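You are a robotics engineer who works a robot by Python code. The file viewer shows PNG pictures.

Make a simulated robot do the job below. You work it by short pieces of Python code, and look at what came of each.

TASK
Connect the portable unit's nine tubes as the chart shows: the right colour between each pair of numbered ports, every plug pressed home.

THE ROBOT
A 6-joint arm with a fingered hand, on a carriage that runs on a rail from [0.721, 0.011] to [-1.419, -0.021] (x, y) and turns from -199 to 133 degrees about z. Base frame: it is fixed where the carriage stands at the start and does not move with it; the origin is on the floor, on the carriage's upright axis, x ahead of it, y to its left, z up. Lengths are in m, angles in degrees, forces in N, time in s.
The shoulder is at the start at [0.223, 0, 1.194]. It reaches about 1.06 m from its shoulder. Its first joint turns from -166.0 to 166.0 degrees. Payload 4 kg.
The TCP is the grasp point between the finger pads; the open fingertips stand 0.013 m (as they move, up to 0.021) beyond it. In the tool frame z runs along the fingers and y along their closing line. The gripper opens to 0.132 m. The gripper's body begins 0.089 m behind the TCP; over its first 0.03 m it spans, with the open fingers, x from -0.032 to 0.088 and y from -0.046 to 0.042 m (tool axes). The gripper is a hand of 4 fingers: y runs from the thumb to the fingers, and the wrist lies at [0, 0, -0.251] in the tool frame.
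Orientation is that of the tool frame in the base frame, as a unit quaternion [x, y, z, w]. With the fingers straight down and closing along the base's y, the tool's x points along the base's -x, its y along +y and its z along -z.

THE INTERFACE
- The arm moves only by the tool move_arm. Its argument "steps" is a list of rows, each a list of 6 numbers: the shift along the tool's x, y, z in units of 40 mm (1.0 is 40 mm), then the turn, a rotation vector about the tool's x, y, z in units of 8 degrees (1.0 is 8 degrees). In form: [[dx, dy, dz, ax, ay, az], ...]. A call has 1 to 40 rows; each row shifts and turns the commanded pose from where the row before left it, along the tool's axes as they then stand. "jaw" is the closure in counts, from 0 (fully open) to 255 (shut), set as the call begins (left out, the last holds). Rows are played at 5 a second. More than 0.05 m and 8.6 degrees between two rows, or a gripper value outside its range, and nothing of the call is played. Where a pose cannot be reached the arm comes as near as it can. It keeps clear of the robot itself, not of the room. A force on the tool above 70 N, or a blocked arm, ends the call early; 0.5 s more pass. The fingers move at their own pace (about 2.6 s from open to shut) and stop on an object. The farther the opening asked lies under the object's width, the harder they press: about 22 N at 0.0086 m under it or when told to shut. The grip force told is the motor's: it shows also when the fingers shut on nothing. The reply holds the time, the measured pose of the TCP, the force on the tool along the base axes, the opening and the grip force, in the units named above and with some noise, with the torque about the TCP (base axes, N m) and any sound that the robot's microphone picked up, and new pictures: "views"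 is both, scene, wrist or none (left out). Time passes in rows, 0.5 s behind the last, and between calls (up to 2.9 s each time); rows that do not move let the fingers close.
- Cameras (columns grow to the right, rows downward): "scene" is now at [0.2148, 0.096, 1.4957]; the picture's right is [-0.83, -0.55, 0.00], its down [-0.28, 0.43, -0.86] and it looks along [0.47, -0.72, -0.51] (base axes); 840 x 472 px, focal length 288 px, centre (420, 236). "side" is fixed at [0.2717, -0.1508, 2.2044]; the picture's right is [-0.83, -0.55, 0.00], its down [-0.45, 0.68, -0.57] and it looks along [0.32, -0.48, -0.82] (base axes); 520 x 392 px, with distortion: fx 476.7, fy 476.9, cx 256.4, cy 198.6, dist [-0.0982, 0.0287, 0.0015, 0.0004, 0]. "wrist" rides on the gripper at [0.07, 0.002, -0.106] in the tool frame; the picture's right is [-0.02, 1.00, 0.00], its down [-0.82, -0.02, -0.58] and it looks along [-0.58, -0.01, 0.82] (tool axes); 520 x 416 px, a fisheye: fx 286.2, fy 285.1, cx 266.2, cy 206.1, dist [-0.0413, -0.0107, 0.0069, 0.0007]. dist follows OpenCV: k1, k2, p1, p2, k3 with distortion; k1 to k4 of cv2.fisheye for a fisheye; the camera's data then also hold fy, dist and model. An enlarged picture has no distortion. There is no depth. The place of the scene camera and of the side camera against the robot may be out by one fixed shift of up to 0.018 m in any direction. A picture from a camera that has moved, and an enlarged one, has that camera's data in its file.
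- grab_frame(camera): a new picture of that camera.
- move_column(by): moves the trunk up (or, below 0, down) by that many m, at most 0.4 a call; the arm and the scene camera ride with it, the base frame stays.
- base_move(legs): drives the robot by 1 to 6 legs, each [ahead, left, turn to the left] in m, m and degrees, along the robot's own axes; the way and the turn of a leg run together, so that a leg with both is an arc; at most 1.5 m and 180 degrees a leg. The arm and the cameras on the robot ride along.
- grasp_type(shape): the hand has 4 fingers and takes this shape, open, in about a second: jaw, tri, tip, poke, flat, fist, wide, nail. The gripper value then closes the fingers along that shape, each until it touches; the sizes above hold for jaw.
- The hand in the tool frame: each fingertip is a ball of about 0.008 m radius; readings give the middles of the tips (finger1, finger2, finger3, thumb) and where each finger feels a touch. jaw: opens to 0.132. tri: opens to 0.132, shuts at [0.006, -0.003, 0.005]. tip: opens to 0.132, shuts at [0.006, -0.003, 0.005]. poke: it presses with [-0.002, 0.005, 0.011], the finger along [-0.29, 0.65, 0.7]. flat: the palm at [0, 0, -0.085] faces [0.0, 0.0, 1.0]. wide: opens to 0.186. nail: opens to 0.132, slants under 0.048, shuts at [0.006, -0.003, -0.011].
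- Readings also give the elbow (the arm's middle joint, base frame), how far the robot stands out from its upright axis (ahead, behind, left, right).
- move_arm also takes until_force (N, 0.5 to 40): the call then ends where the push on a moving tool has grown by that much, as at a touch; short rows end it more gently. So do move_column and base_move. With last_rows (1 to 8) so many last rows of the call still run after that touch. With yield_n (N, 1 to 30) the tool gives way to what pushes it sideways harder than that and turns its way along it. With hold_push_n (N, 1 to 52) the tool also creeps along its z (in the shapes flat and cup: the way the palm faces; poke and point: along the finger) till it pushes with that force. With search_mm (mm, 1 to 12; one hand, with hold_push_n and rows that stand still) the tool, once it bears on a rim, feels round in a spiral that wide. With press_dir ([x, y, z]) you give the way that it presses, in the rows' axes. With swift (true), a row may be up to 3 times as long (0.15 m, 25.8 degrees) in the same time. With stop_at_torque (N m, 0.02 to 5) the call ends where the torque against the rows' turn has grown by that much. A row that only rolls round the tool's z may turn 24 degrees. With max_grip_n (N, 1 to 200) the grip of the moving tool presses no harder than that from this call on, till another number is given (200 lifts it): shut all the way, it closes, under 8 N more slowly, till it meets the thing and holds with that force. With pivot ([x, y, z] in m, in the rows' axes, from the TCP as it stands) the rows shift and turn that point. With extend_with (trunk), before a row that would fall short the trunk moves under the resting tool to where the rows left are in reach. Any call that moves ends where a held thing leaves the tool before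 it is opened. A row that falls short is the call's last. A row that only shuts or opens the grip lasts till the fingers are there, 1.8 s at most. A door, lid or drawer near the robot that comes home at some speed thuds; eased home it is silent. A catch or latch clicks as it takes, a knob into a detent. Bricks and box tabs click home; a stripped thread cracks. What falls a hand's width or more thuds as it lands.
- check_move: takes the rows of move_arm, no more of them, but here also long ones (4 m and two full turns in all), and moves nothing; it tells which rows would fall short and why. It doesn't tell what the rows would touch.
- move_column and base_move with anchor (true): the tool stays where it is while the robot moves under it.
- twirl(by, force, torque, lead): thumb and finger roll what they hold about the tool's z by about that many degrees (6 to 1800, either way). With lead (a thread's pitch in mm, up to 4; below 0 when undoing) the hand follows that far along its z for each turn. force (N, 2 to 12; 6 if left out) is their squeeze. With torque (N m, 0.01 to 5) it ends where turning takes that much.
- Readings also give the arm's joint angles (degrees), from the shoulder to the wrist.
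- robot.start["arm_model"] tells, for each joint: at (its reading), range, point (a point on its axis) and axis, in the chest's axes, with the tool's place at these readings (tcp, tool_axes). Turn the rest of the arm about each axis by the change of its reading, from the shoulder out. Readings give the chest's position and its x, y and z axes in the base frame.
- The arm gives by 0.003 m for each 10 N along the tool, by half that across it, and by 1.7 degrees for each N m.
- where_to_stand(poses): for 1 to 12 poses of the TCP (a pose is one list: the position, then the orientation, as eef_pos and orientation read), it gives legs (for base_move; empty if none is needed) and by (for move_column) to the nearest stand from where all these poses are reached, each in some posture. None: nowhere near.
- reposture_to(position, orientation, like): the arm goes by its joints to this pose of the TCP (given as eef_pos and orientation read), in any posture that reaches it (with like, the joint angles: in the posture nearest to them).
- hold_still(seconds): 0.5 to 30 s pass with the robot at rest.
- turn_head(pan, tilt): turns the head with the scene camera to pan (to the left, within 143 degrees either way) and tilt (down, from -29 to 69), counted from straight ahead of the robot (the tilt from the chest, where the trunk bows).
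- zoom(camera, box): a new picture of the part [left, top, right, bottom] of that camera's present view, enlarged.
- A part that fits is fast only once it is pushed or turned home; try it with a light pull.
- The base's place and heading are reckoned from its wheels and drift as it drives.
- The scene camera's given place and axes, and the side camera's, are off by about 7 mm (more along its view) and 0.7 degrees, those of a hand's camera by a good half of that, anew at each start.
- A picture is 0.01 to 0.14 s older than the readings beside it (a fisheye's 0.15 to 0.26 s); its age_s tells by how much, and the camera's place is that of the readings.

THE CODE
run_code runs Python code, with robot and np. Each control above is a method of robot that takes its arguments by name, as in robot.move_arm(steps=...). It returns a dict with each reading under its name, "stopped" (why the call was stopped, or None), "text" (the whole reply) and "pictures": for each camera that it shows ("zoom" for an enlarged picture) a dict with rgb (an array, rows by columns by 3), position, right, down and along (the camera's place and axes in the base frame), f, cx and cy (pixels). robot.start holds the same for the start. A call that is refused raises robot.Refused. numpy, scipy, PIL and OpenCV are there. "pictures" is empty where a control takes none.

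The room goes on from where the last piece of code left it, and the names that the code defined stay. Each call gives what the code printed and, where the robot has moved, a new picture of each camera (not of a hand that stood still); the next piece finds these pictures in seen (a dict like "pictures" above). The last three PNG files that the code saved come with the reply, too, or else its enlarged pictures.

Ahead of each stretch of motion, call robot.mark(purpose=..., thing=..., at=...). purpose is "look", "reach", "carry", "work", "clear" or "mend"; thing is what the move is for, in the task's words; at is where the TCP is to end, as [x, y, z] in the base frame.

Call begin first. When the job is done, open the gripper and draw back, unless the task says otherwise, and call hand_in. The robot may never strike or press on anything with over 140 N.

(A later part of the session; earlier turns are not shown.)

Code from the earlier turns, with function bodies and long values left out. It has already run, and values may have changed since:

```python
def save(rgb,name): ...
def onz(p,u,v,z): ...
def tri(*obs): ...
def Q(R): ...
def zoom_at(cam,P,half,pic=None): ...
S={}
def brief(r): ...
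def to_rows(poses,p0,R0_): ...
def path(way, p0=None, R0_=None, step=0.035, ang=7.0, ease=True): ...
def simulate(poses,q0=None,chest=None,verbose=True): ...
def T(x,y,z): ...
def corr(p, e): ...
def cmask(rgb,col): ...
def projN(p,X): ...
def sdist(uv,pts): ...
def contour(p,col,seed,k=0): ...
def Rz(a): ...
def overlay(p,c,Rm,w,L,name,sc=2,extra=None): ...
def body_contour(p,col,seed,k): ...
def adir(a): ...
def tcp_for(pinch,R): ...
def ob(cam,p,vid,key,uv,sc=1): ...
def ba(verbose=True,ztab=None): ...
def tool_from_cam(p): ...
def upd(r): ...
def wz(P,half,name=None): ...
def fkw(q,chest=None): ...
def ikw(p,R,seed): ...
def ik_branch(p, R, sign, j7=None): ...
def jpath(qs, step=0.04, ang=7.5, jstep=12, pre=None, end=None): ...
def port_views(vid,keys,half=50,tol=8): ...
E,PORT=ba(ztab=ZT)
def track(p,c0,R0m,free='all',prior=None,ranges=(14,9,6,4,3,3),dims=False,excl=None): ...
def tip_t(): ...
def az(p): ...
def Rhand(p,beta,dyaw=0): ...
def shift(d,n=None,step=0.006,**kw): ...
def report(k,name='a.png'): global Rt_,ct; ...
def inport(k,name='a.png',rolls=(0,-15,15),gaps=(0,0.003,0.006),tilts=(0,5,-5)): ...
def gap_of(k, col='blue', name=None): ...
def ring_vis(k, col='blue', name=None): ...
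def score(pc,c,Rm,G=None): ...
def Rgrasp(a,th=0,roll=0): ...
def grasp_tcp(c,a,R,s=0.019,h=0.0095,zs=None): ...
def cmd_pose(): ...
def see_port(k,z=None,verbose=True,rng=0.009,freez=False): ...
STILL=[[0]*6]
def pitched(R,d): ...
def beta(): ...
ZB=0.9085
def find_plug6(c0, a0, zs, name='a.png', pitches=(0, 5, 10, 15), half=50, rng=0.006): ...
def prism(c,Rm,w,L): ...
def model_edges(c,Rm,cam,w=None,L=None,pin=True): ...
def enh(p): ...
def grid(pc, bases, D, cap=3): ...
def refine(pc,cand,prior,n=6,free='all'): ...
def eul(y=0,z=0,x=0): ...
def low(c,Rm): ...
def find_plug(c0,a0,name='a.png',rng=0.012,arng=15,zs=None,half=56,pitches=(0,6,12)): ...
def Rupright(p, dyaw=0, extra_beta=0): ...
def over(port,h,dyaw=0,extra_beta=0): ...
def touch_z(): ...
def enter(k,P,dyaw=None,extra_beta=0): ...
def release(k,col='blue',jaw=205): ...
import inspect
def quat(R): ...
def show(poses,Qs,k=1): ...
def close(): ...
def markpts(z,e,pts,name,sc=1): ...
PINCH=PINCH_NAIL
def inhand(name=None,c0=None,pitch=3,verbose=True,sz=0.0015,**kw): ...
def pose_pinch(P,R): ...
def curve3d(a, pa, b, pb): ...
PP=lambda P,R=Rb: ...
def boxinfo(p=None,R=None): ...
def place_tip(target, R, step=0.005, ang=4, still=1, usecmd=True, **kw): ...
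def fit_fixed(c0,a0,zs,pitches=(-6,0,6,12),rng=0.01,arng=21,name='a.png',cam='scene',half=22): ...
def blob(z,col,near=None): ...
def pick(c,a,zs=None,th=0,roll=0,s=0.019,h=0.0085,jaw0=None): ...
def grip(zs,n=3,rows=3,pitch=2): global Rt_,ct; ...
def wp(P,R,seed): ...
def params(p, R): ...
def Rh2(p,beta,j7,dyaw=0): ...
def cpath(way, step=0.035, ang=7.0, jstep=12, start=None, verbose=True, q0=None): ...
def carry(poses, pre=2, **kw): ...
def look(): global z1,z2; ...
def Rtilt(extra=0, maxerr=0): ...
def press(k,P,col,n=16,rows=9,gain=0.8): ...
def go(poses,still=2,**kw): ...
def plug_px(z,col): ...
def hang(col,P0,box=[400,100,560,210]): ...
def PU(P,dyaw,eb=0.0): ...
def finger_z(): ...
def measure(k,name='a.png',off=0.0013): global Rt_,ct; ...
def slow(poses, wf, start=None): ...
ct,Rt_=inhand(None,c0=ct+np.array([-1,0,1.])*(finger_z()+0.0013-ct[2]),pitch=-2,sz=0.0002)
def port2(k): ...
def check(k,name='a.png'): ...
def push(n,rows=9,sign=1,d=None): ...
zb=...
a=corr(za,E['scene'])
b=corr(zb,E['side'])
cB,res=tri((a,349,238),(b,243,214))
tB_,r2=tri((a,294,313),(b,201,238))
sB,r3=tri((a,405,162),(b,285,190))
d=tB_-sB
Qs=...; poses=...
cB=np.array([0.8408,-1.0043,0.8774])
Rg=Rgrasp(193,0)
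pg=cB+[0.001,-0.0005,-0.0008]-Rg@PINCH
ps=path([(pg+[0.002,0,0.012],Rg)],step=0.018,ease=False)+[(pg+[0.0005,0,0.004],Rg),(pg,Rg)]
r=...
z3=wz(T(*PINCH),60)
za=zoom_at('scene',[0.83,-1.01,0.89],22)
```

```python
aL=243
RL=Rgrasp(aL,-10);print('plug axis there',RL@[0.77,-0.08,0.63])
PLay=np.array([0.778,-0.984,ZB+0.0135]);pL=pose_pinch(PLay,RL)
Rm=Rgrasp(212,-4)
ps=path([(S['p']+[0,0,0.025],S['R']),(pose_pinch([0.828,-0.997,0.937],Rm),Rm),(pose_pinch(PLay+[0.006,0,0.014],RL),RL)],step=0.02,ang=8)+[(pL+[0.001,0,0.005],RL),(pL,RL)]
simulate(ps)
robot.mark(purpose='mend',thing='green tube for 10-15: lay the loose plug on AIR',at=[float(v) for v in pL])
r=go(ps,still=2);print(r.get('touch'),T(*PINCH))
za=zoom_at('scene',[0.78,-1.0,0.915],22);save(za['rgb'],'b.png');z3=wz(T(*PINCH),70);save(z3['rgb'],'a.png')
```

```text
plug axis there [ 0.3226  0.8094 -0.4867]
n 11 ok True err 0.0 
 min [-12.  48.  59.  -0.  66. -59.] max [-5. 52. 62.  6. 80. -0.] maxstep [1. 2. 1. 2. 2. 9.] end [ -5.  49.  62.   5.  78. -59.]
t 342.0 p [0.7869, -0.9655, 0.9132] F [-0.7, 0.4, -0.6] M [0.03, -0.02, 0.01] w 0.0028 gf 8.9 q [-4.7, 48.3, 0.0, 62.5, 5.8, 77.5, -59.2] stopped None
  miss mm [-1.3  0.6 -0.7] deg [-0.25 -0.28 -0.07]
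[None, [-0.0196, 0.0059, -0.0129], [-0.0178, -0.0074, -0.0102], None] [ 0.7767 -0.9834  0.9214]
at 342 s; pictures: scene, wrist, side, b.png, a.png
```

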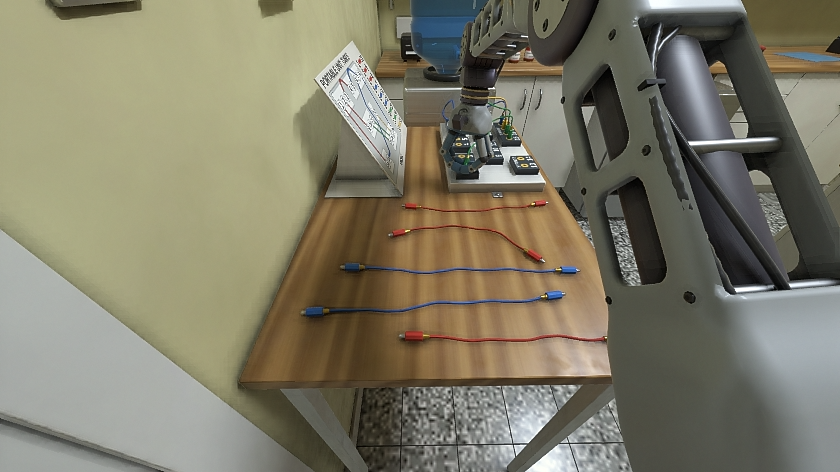

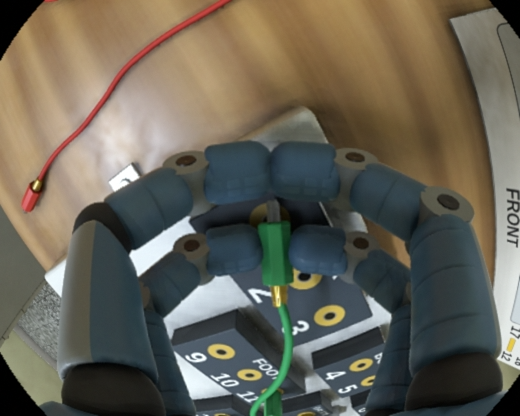

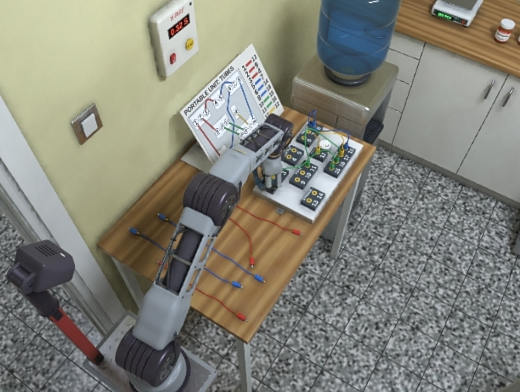

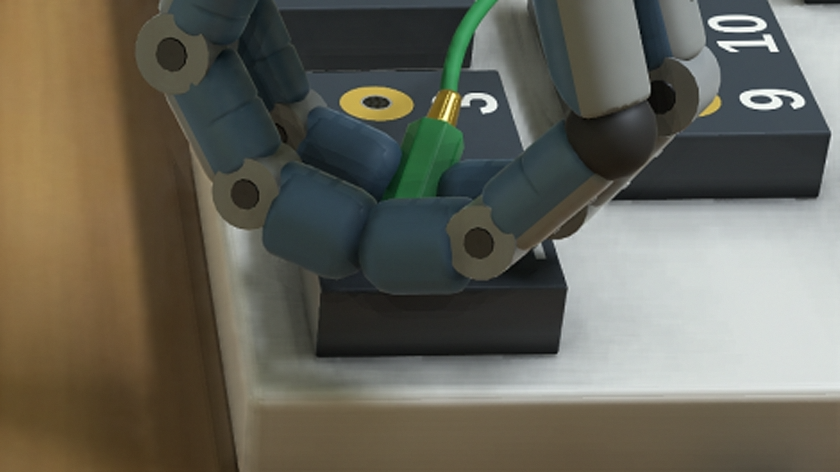

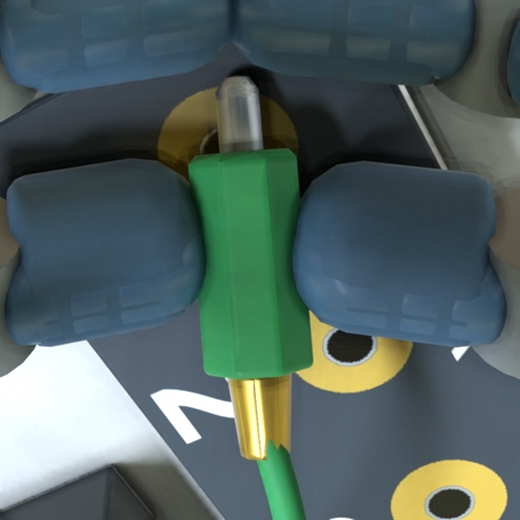

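```python
r=shift([-0.002,-0.005,-0.003],n=2)
r=upd(robot.move_arm(steps=STILL*4,jaw=212));brief(r)
za=zoom_at('scene',[0.78,-1.0,0.915],22);save(za['rgb'],'b.png');z3=wz(T(*PINCH),80);save(z3['rgb'],'a.png')
```

```text
t 342.7 p [0.7856, -0.9714, 0.9113] F [0.3, 1.0, 0.6] M [-0.01, -0.01, 0.01] w 0.0028 gf 8.6 q [-4.5, 49.1, 0.0, 61.3, 5.7, 78.0, -59.3] stopped None
  moved mm [-2.6 -4.9 -1.1] asked [-2. -5. -3.]
t 344.3 p [0.7844, -0.9702, 0.9095] F [0.0, -0.5, -0.1] M [-0.02, -0.02, 0.03] w 0.021 gf 0.0 q [-4.4, 49.1, 0.0, 61.3, 5.7, 77.9, -59.3] stopped None
at 344 s; pictures: scene, wrist, side, b.png, a.png
```

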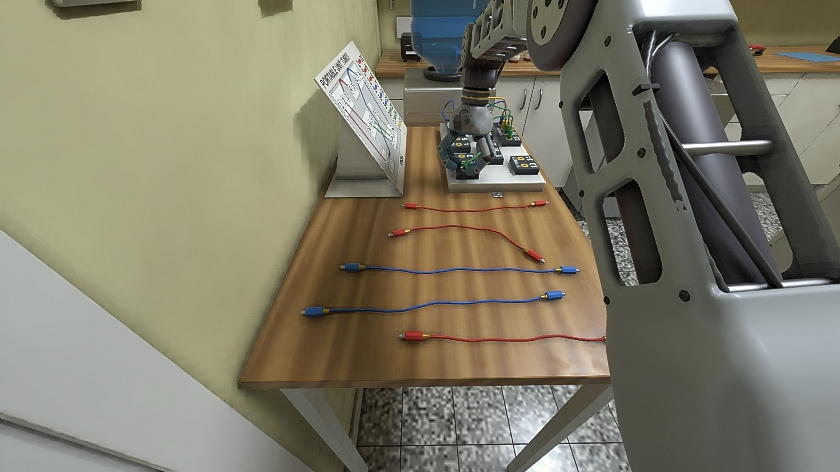

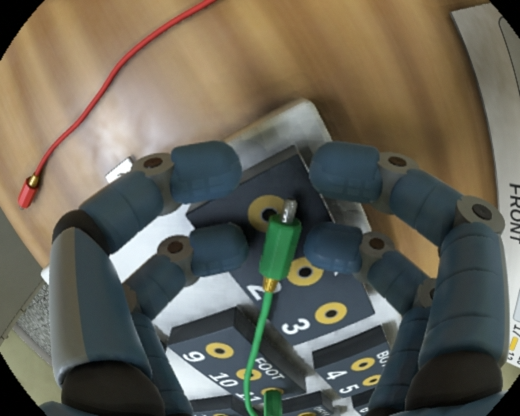

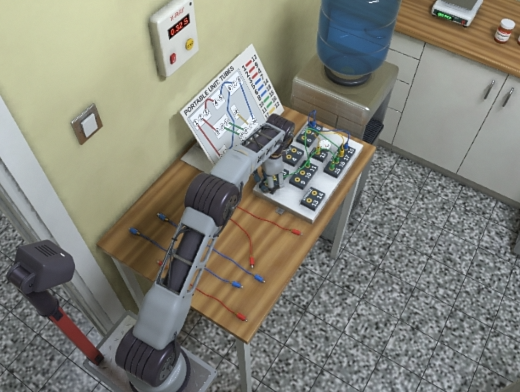

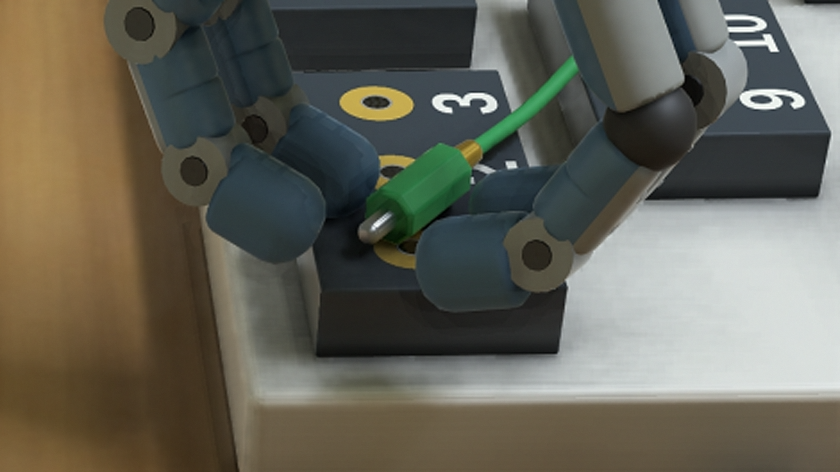

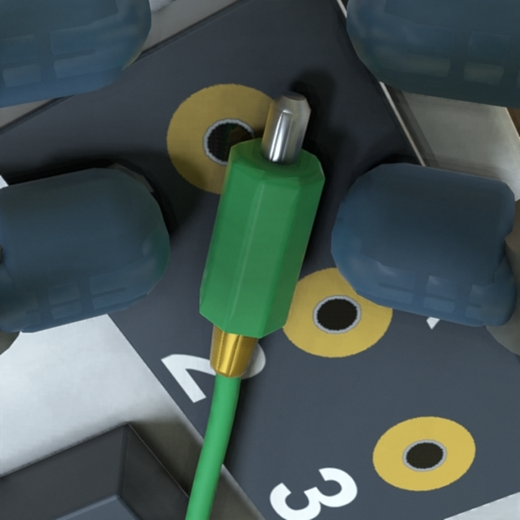

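```python
pc=corr(z3,E['wrist']);cB=onz(pc,262,243,ZB+0.0065);t1=onz(pc,290,105,ZB+0.0065);s1=onz(pc,228,375,ZB+0.0065);aB=np.degrees(np.arctan2(*(t1-s1)[1::-1]));print(cB,aB)
Rg=Rgrasp(aB,1.5);pg=grasp_tcp(cB,aB,Rg,zs=ZB,h=0.008);ph=pg+[0,0,0.038]
R1=Rgrasp(232,0);p1=0.5*(S['p']+ph);p1[2]=ph[2]+0.004
ps1=path([(S['p']+[0,0,0.018],pitched(S['R'],-3)),(p1,R1)],step=0.018,ang=7,ease=False)
R2=Rgrasp(aB+16,0);tot=232-(aB+16);n=int(np.ceil(tot/23))
ps2=[(p1,Rgrasp(232-tot*(i+1)/n,0)) for i in range(n)]
ps3=path([(ph,Rg)],p0=p1,R0_=R2,step=0.012,ang=7,ease=False)
ok,Qs=simulate(ps1+ps2+ps3)
rows=to_rows(ps1+ps2+ps3,S['p'],S['R'])
for i in range(len(ps1),len(ps1)+n):rows[i]=[0,0,0,0,0,rows[i][5]]
robot.mark(purpose='reach',thing='green tube for 10-15, second plug',at=[float(v) for v in pg])
r=upd(robot.move_arm(steps=rows+STILL*2,jaw=214));brief(r);print((S['p']-ph)*1000)
cB,aB=find_plug(cB,aB,'a.png',rng=0.01,arng=12,zs=ZB,pitches=(-3,0,5))
```

```text
[ 0.7734 -0.991   0.915 ] 52.24791223446417
n 15 ok True err 0.0 
 min [ -5.  45.  57.   0.  72. -60.] max [ -4.  50.  64.   7.  83. 132.] maxstep [ 1.  2.  4.  3.  5. 20.] end [ -4.  49.  57.   1.  76. 132.]
t 347.9 p [0.7613, -1.0077, 0.943] F [0.6, -0.3, 0.7] M [-0.01, 0.01, -0.02] w 0.0212 gf 0.0 q [-4.0, 48.7, 0.0, 56.4, 0.8, 76.2, 131.9] stopped None
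[4.1723 0.2431 0.5504]
plug at [ 0.7793 -0.9898  0.9157] a 50.9 pin down 2.5 score 586 med 0.29 in tool [-0.0253 -0.0027  0.0285]
at 348 s; pictures: scene, wrist, side, a.png
```

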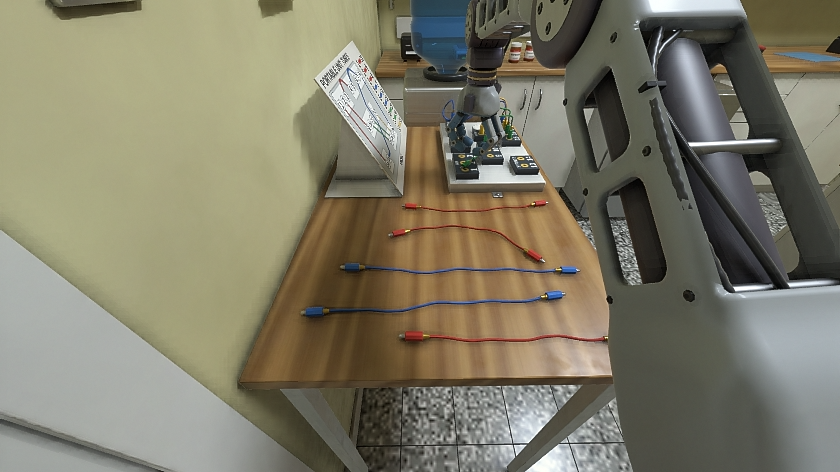

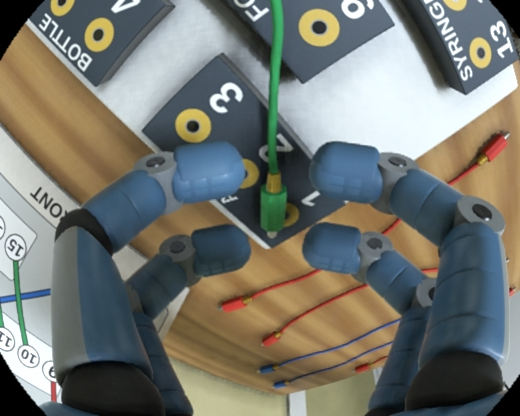

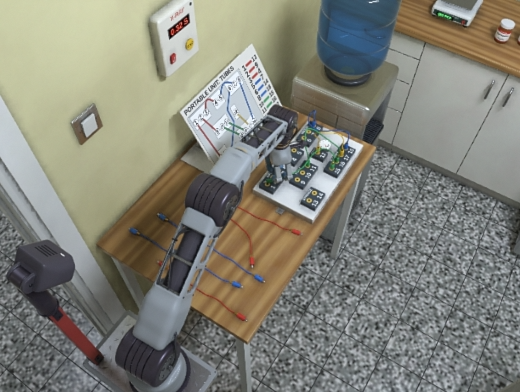

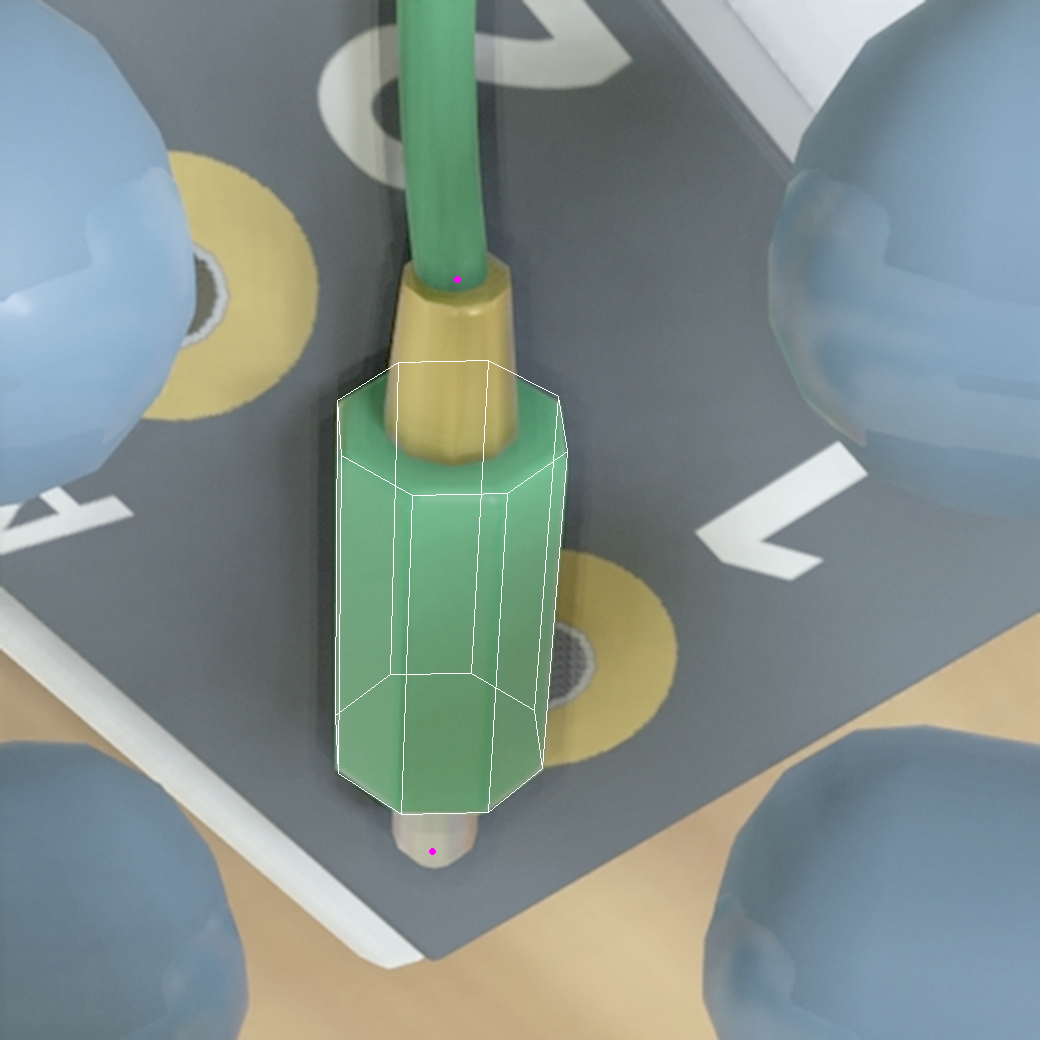

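```python
r=pick(cB,aB,zs=ZB,th=1.5,h=0.0085)
grip(ZB,n=3,rows=2,pitch=0)
look()
```

```text
t 349.0 p [0.7623, -1.0065, 0.9063] F [-0.1, -0.7, 1.4] M [-0.03, 0.01, 0.01] w 0.0214 gf 0.0 q [-4.0, 49.4, 0.0, 60.9, 1.1, 70.6, 133.4] stopped None
  miss mm [-0.5  0.   0.1] deg [-0.19 -0.03 -0.05]
pinch height 0.0085 plug in tool [-0.0248 -0.0019 -0.0095] [None, None, None, [0.0193, -0.0182, -0.0036]]
t 349.7 p [0.7622, -1.0067, 0.9058] F [0.1, -0.4, 1.6] M [-0.03, 0.01, 0.01] w 0.0212 gf 0.0 q [-4.0, 49.4, 0.0, 60.9, 1.1, 70.4, 133.4] stopped None
pinch height 0.0081 [None, None, None, [0.0223, -0.0145, -0.0033]]
t 351.6 p [0.763, -1.0059, 0.9045] F [1.4, -1.3, 4.7] M [-0.1, 0.05, 0.03] w 0.003 gf 0.9 q [-4.0, 49.5, 0.0, 60.9, 1.0, 70.3, 133.4] stopped None
pinch height 0.0073 [[0.018, 0.0164, -0.0105], [-0.0184, 0.0142, -0.0111], [-0.0176, -0.014, -0.0108], [0.0196, -0.0011, -0.0109]] [None, [-0.0169, 0.0077, -0.0093], [-0.0201, -0.0074, -0.0112], [0.0187, -0.0023, -0.0036]]
in hand: centre [-0.0246 -0.0025 -0.0098] pitch 5.4 side -8.3 roll -2.7 tip [-0.0467 -0.0058 -0.0077] score 680 med 0.33
touch z -0.009619999999999997
at 352 s; pictures: scene, wrist, side, a.png, b.png, c.png
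```

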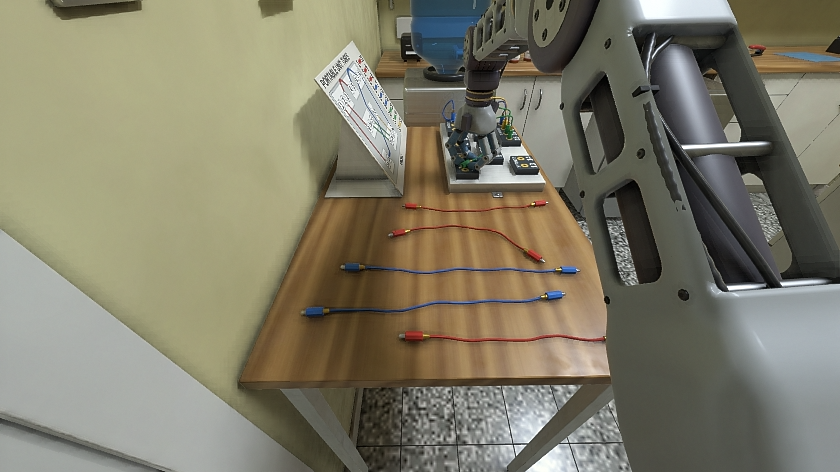

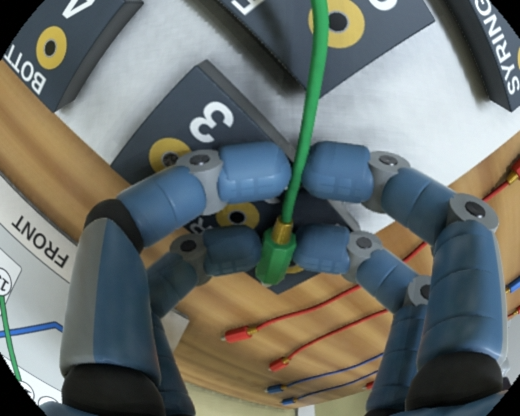

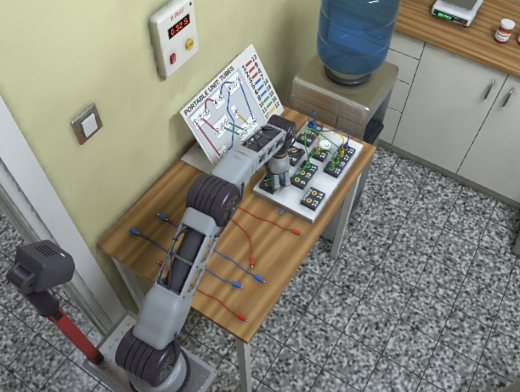

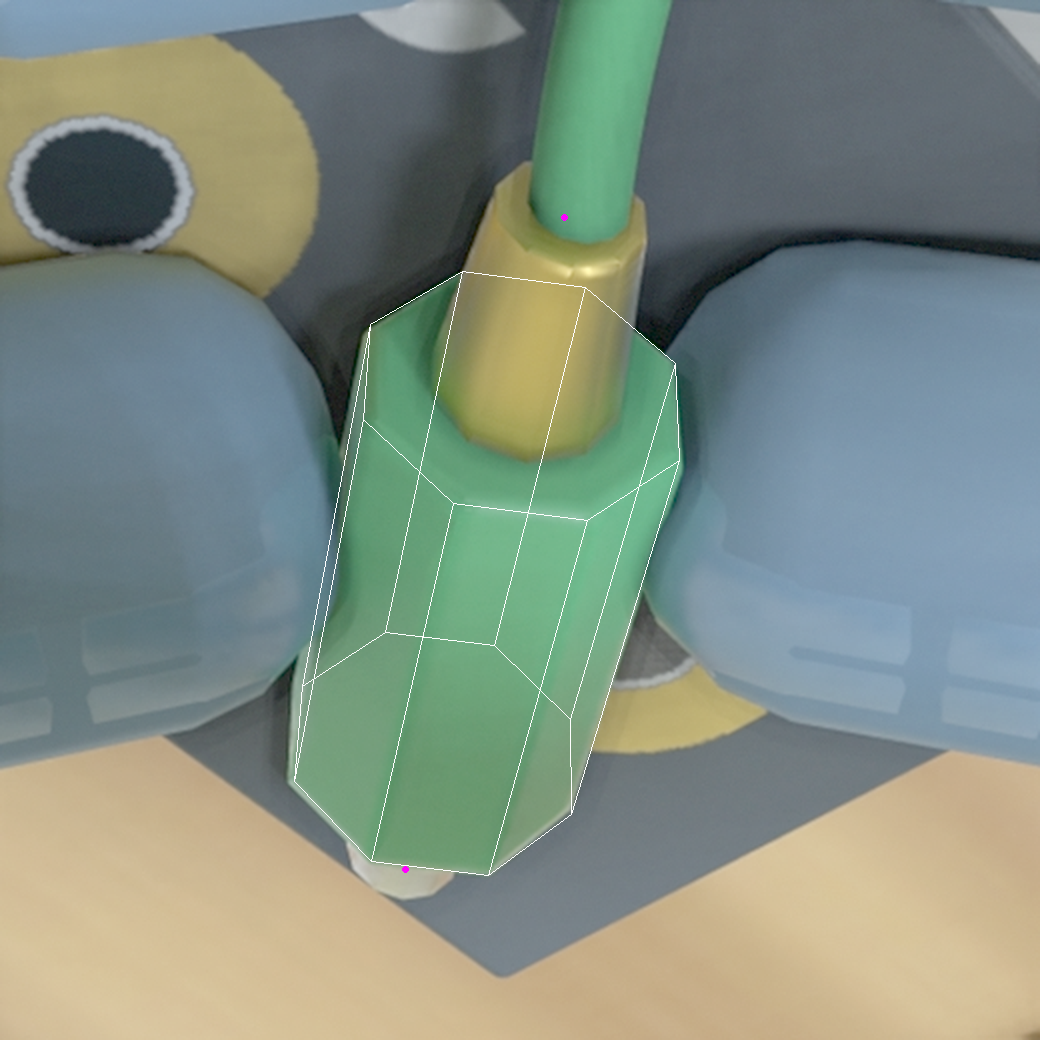

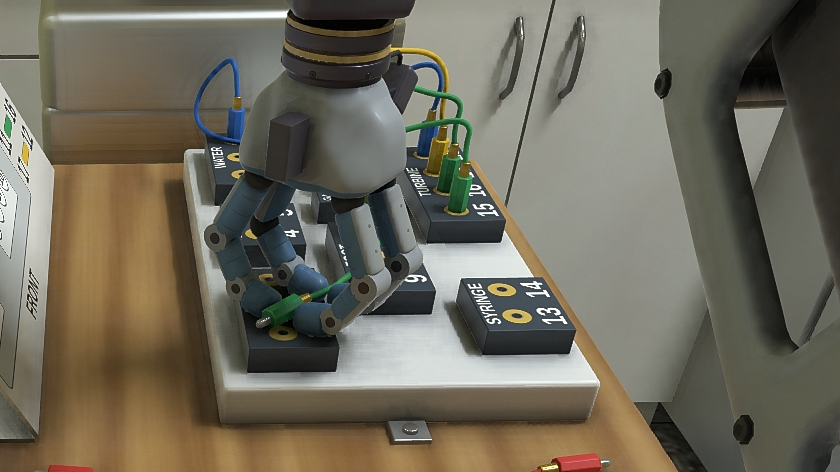

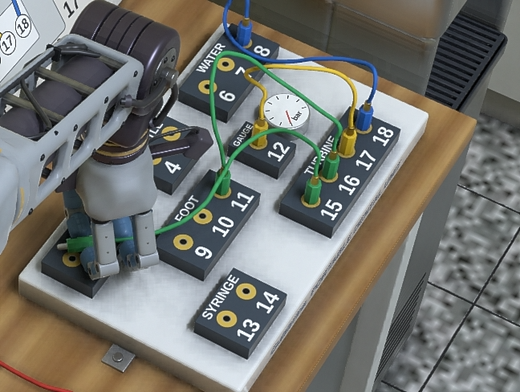

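```python
d=S['p']-cmd_pose();print(d)
r=shift([0,0,max(d[2],0)+0.0017],n=1,extra=STILL*3,jaw=255,max_grip_n=5);print(r['fingertips'],r.get('touch'))
ct,Rt_=inhand('a.png',c0=ct,pitch=3)
```

```text
[-0.0003 -0.0007  0.001 ]
t 352.7 p [0.7627, -1.0063, 0.905] F [-0.4, -0.1, -0.6] M [0.02, 0.02, 0.0] w 0.0025 gf 4.5 q [-4.0, 49.6, 0.0, 60.5, 1.1, 70.7, 133.4] stopped None
  moved mm [ 1.3 -0.7  1.5] asked [0.  0.  2.7]
[[0.0179, 0.0138, -0.0107], [-0.0176, 0.0133, -0.0108], [-0.0177, -0.0127, -0.0108], [0.0181, -0.0033, -0.0126]] [None, [-0.0165, 0.0066, -0.0109], [-0.0198, -0.0074, -0.0109], None]
in hand: centre [-0.0232 -0.0013 -0.01  ] pitch 10.2 side -4.9 roll -13.1 tip [-0.0453 -0.0032 -0.006 ] score 549 med 0.36
at 353 s; pictures: scene, wrist, side, a.png
```

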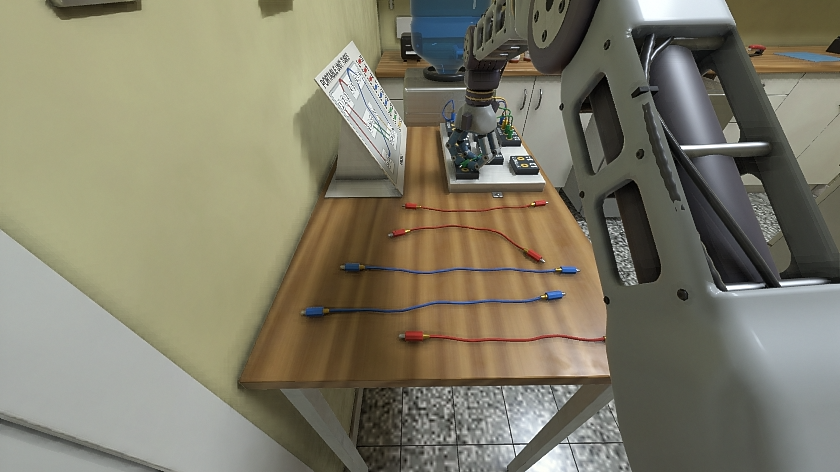

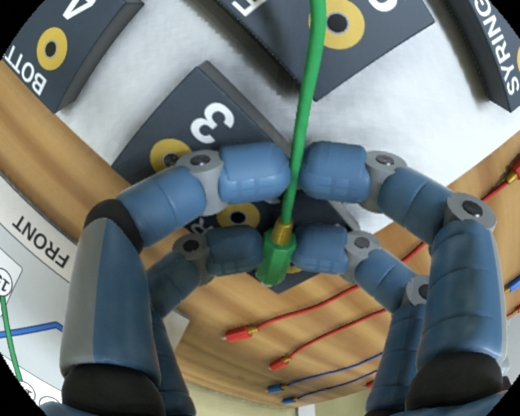

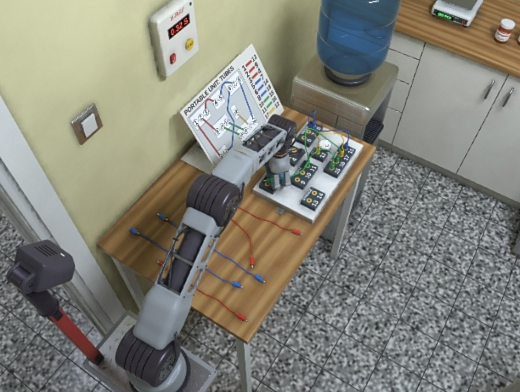

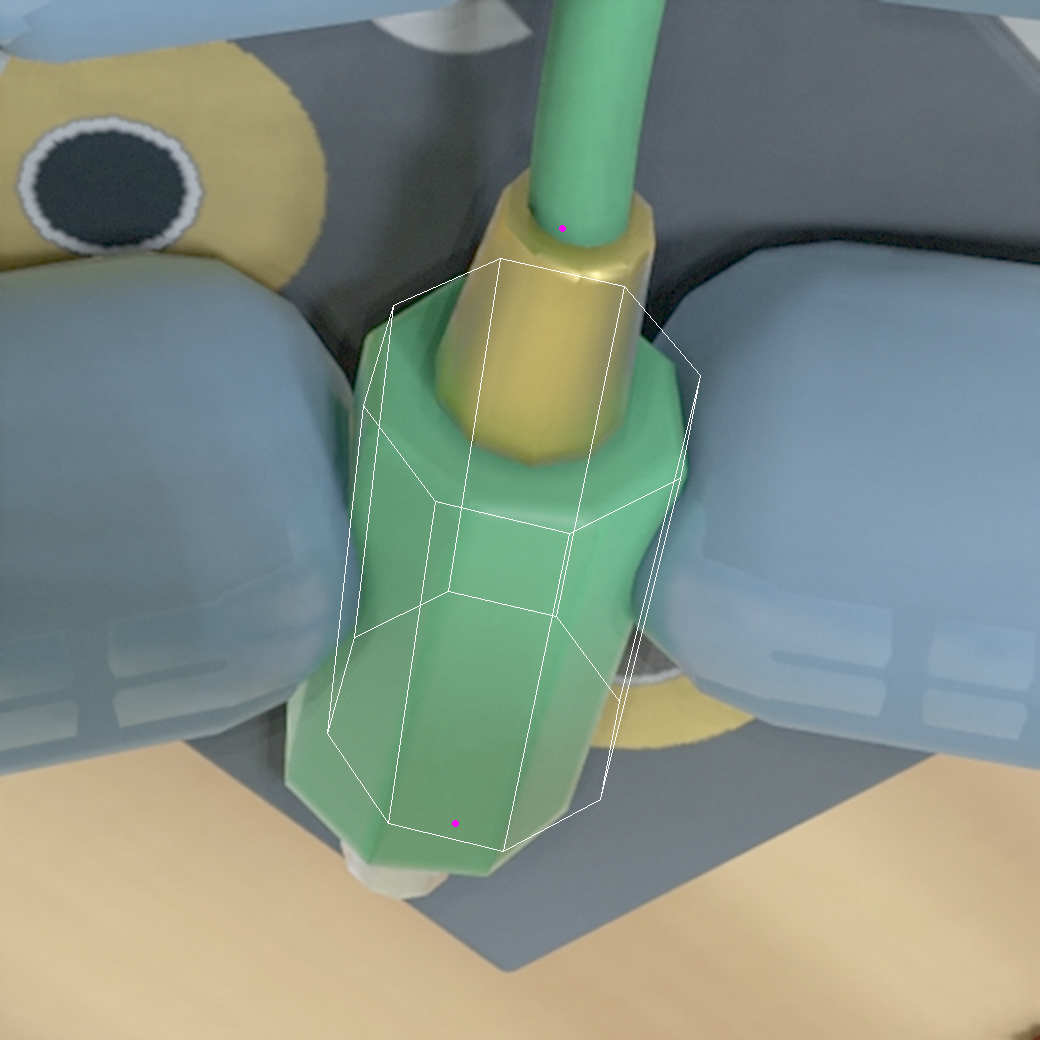

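```python
robot.mark(purpose='mend',thing='green tube for 10-15: square the plug in the fingers',at=[float(v) for v in S['p']])
r=upd(robot.move_arm(steps=STILL*2,jaw=222));brief(r);print(r['fingertips'],r.get('touch'),'pinch height',T(*PINCH)[2]-ZB)
src=inspect.getsource(inhand).replace("for si in (-4,-2,0,2,4)","for si in kw.get('sides',(-4,-2,0,2,4))");exec(src)
c_,R_=inhand('a.png',c0=np.array([-0.0246,-0.002,-0.0092]),pitch=3,sides=(-9,-6,-3,0,3,6,9),sz=0.001)
```

```text
t 353.9 p [0.7639, -1.007, 0.9048] F [-0.5, -0.7, -0.5] M [-0.02, -0.04, 0.01] w 0.0166 gf 0.0 q [-4.0, 49.6, 0.0, 60.5, 1.1, 70.8, 133.4] stopped None
[[0.0186, 0.0157, -0.011], [-0.0176, 0.0173, -0.0105], [-0.0184, -0.0167, -0.0105], [0.0187, -0.0177, -0.0113]] None pinch height 0.009046295181376118
in hand: centre [-0.027  -0.0018 -0.0099] pitch 2.5 side -2.3 roll 0.1 tip [-0.0495 -0.0027 -0.0089] score 685 med 0.14
at 354 s; pictures: scene, wrist, side, a.png
```

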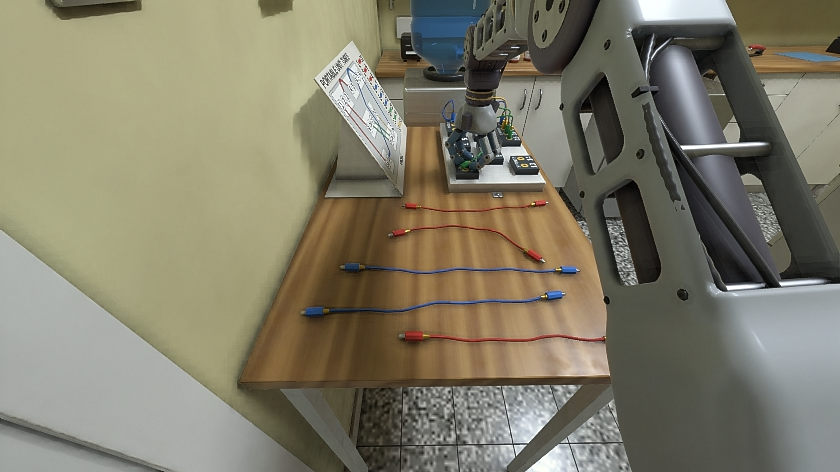

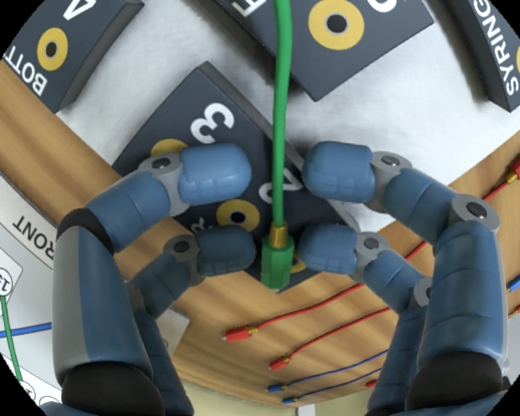

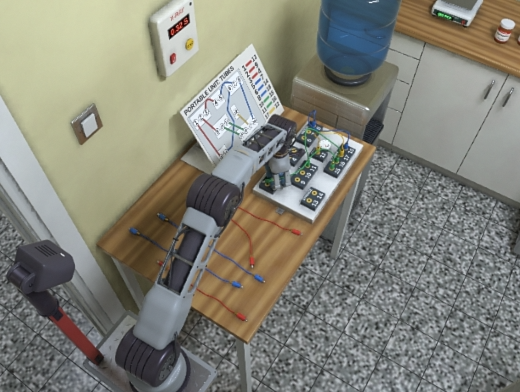

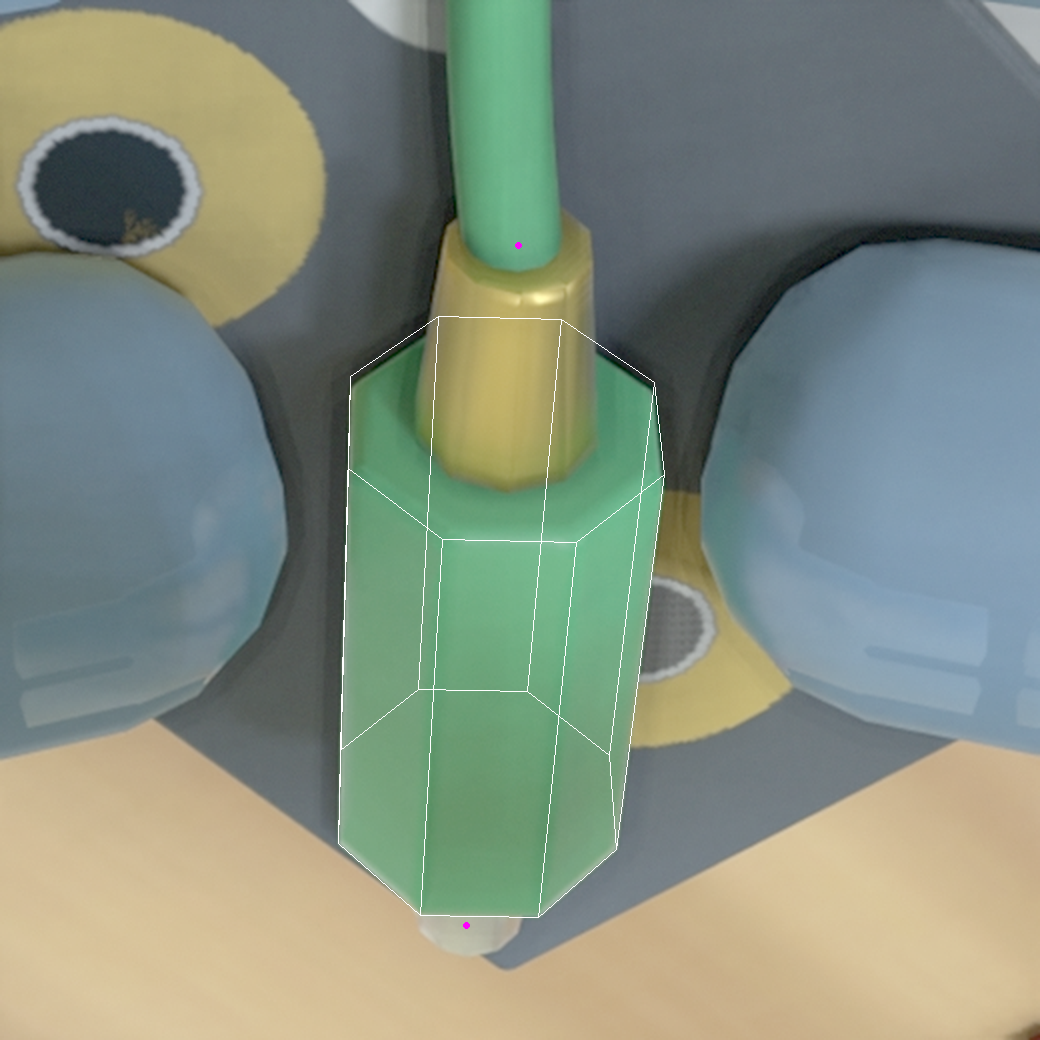

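```python
r=upd(robot.move_arm(steps=[[-0.002/0.04,0,0,0,0,0]]+STILL*4,jaw=255,max_grip_n=5));brief(r);print(r['fingertips'],r.get('touch'))
r=upd(robot.move_arm(steps=STILL*2,jaw=255,max_grip_n=18));brief(r);print(r['fingertips'],r.get('touch'))
ct,Rt_=inhand('a.png',c0=np.array([-0.025,-0.002,-0.0105]),pitch=3,sides=(-8,-6,-4,-2,0,2),sz=0.0007);print(finger_z(),touch_z())
```

```text
t 355.4 p [0.7636, -1.0057, 0.9051] F [0.7, 0.5, 2.3] M [0.01, 0.04, 0.0] w 0.0015 gf 5.1 q [-4.1, 49.2, 0.0, 61.2, 1.0, 70.4, 133.6] stopped None
[[0.0179, 0.0073, -0.0103], [-0.018, 0.0141, -0.0103], [-0.0181, -0.0118, -0.0118], [0.0191, -0.0082, -0.0103]] [[0.019, 0.0064, -0.0022], [-0.0184, 0.0075, -0.0099], [-0.0187, -0.0054, -0.0094], None]
t 356.2 p [0.763, -1.0063, 0.9052] F [-0.1, 0.4, 0.4] M [0.0, 0.01, 0.0] w 0.0009 gf 18.0 q [-4.1, 49.3, 0.0, 61.1, 1.1, 70.5, 133.5] stopped None
[[0.0182, 0.006, -0.0115], [-0.0181, 0.0106, -0.0115], [-0.0172, -0.0109, -0.0116], [0.0191, -0.0069, -0.0109]] [[0.0185, 0.0053, -0.0031], [-0.0182, 0.0056, -0.0113], [-0.0176, -0.0069, -0.0113], None]
in hand: centre [-0.0245 -0.0021 -0.0103] pitch 0.5 side 0.3 roll 4.3 tip [-0.047  -0.002  -0.0101] score 581 med 0.14
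-0.01155 -0.011075
at 356 s; pictures: scene, wrist, side, a.png
```

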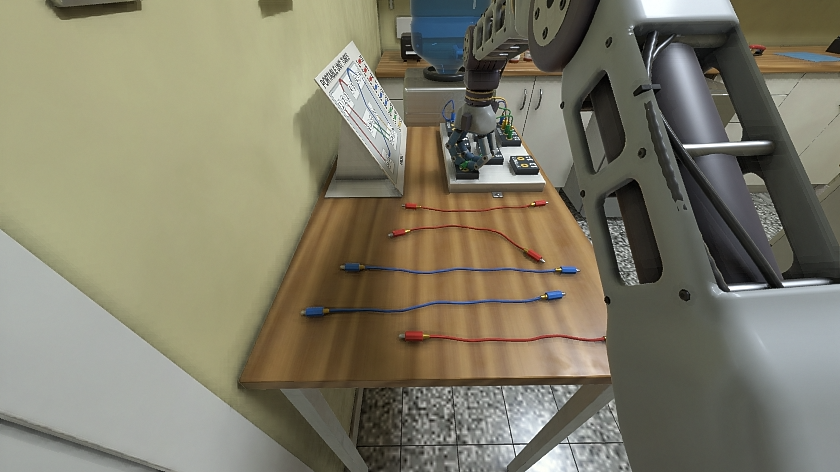

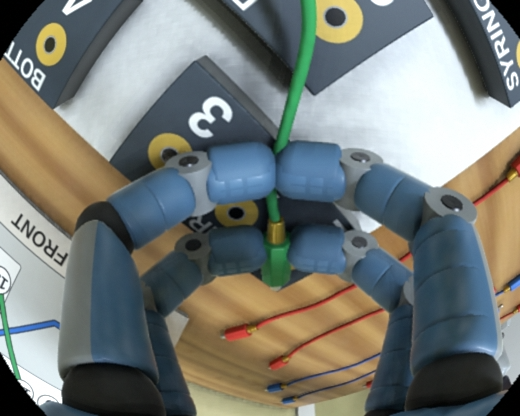

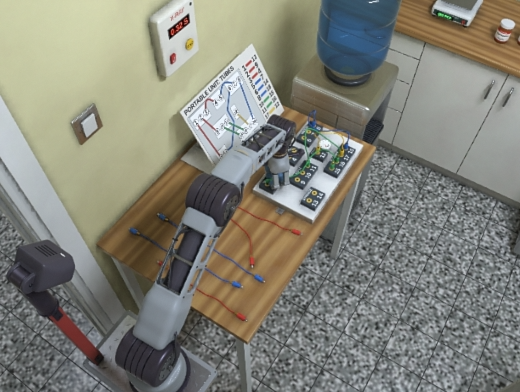

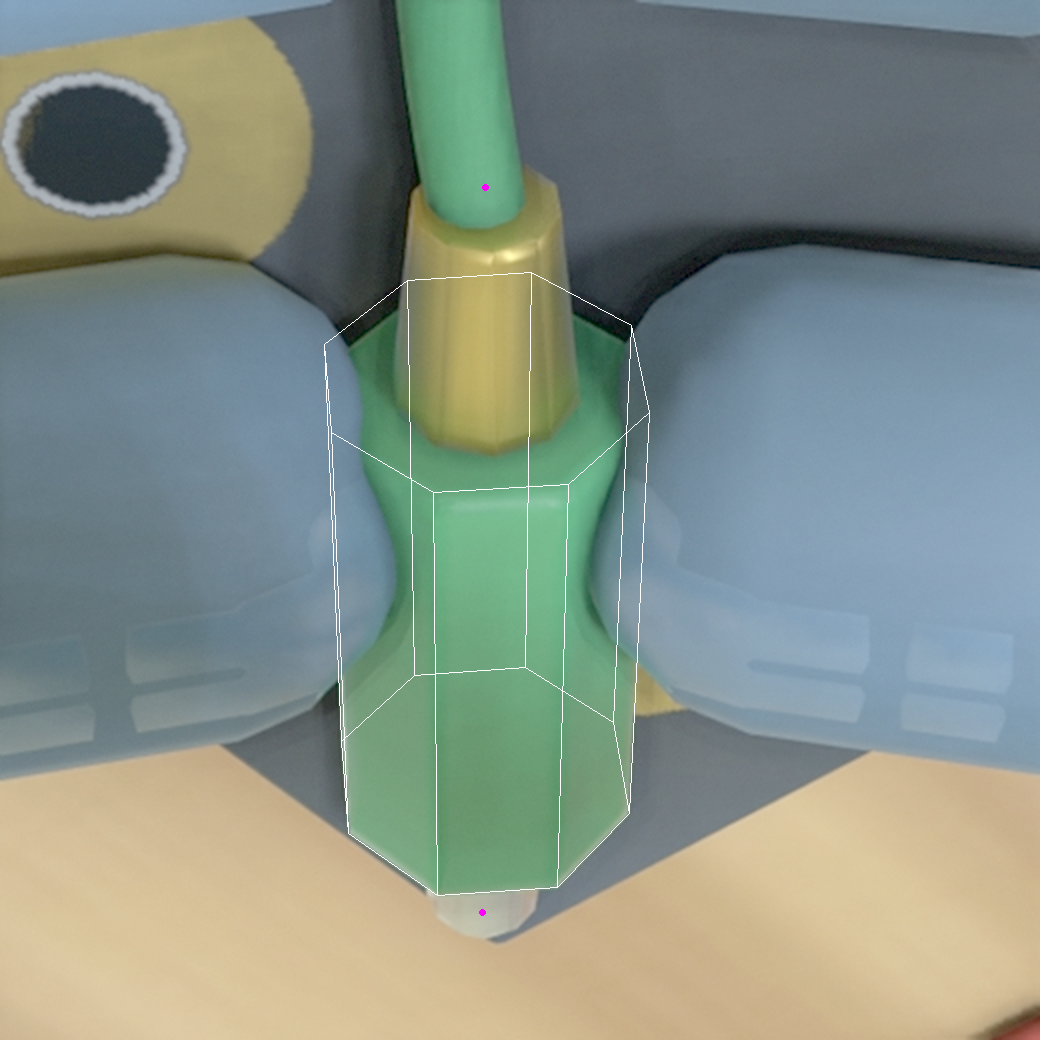

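```python
PORT[10]=PORT[11]+[-0.0007,0.036,0]
RI=Rupright(PORT[10],0,0.5);pI=PORT[10]+[0,0,0.012]-RI@tip_t()
poses,Qs=cpath([(S['p']+[-0.002,-0.001,0.02],pitched(S['R'],-2)),([0.745,-1.025,0.985],58,116,0),([0.715,-1.06,1.022],20,95,0),(pI+[0,0.002,0.055],RI),(pI+[0,0,0.018],RI)],step=0.03)
robot.mark(purpose='carry',thing='green tube, second plug to port 10',at=[float(v) for v in pI])
r=carry(poses,pre=0)
P=measure(10);look()
```

```text
n 18 ok True err 0.0 
 min [ -4.  26.  61.  -0. -58.  90.] max [  1.  49. 109.   1.  71. 134.] maxstep [ 0.  5.  6.  1. 10.  4.] end [  1.  42. 106.  -0. -58.  90.]
cmd-meas mm [ 2.3  1.8 -1. ]
t 360.4 p [0.7021, -1.0959, 0.9852] F [-0.2, -0.4, -0.8] M [0.02, -0.01, 0.0] w 0.0005 gf 17.8 q [0.6, 42.4, 0.0, 106.2, -0.5, -57.6, 90.7] stopped None
  miss mm [-0.1 -0.9  1.7] touch [None, [-0.0186, 0.0071, -0.0103], [-0.0181, -0.0058, -0.0107], None] heard None
finger z -0.0115 touch z -0.0096 prior -0.0094
in hand: centre [-0.0249 -0.0023 -0.0093] pitch 3.9 side 0.7 roll 8.9 tip [-0.0473 -0.002  -0.0078] score 575 med 0.22
port 10 [ 0.7063 -1.0857  0.9085] off mm [ 1.3 -0.9  0. ] ring d 18.16 n 373 by size [ 1.3 -0.2  1.3]
tip-port mm [-1.2 -2.2 31.3] axis [-0.004 -0.05  -0.999] beta 1.1
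at 360 s; pictures: scene, wrist, side, a.png, b.png, c.png
```

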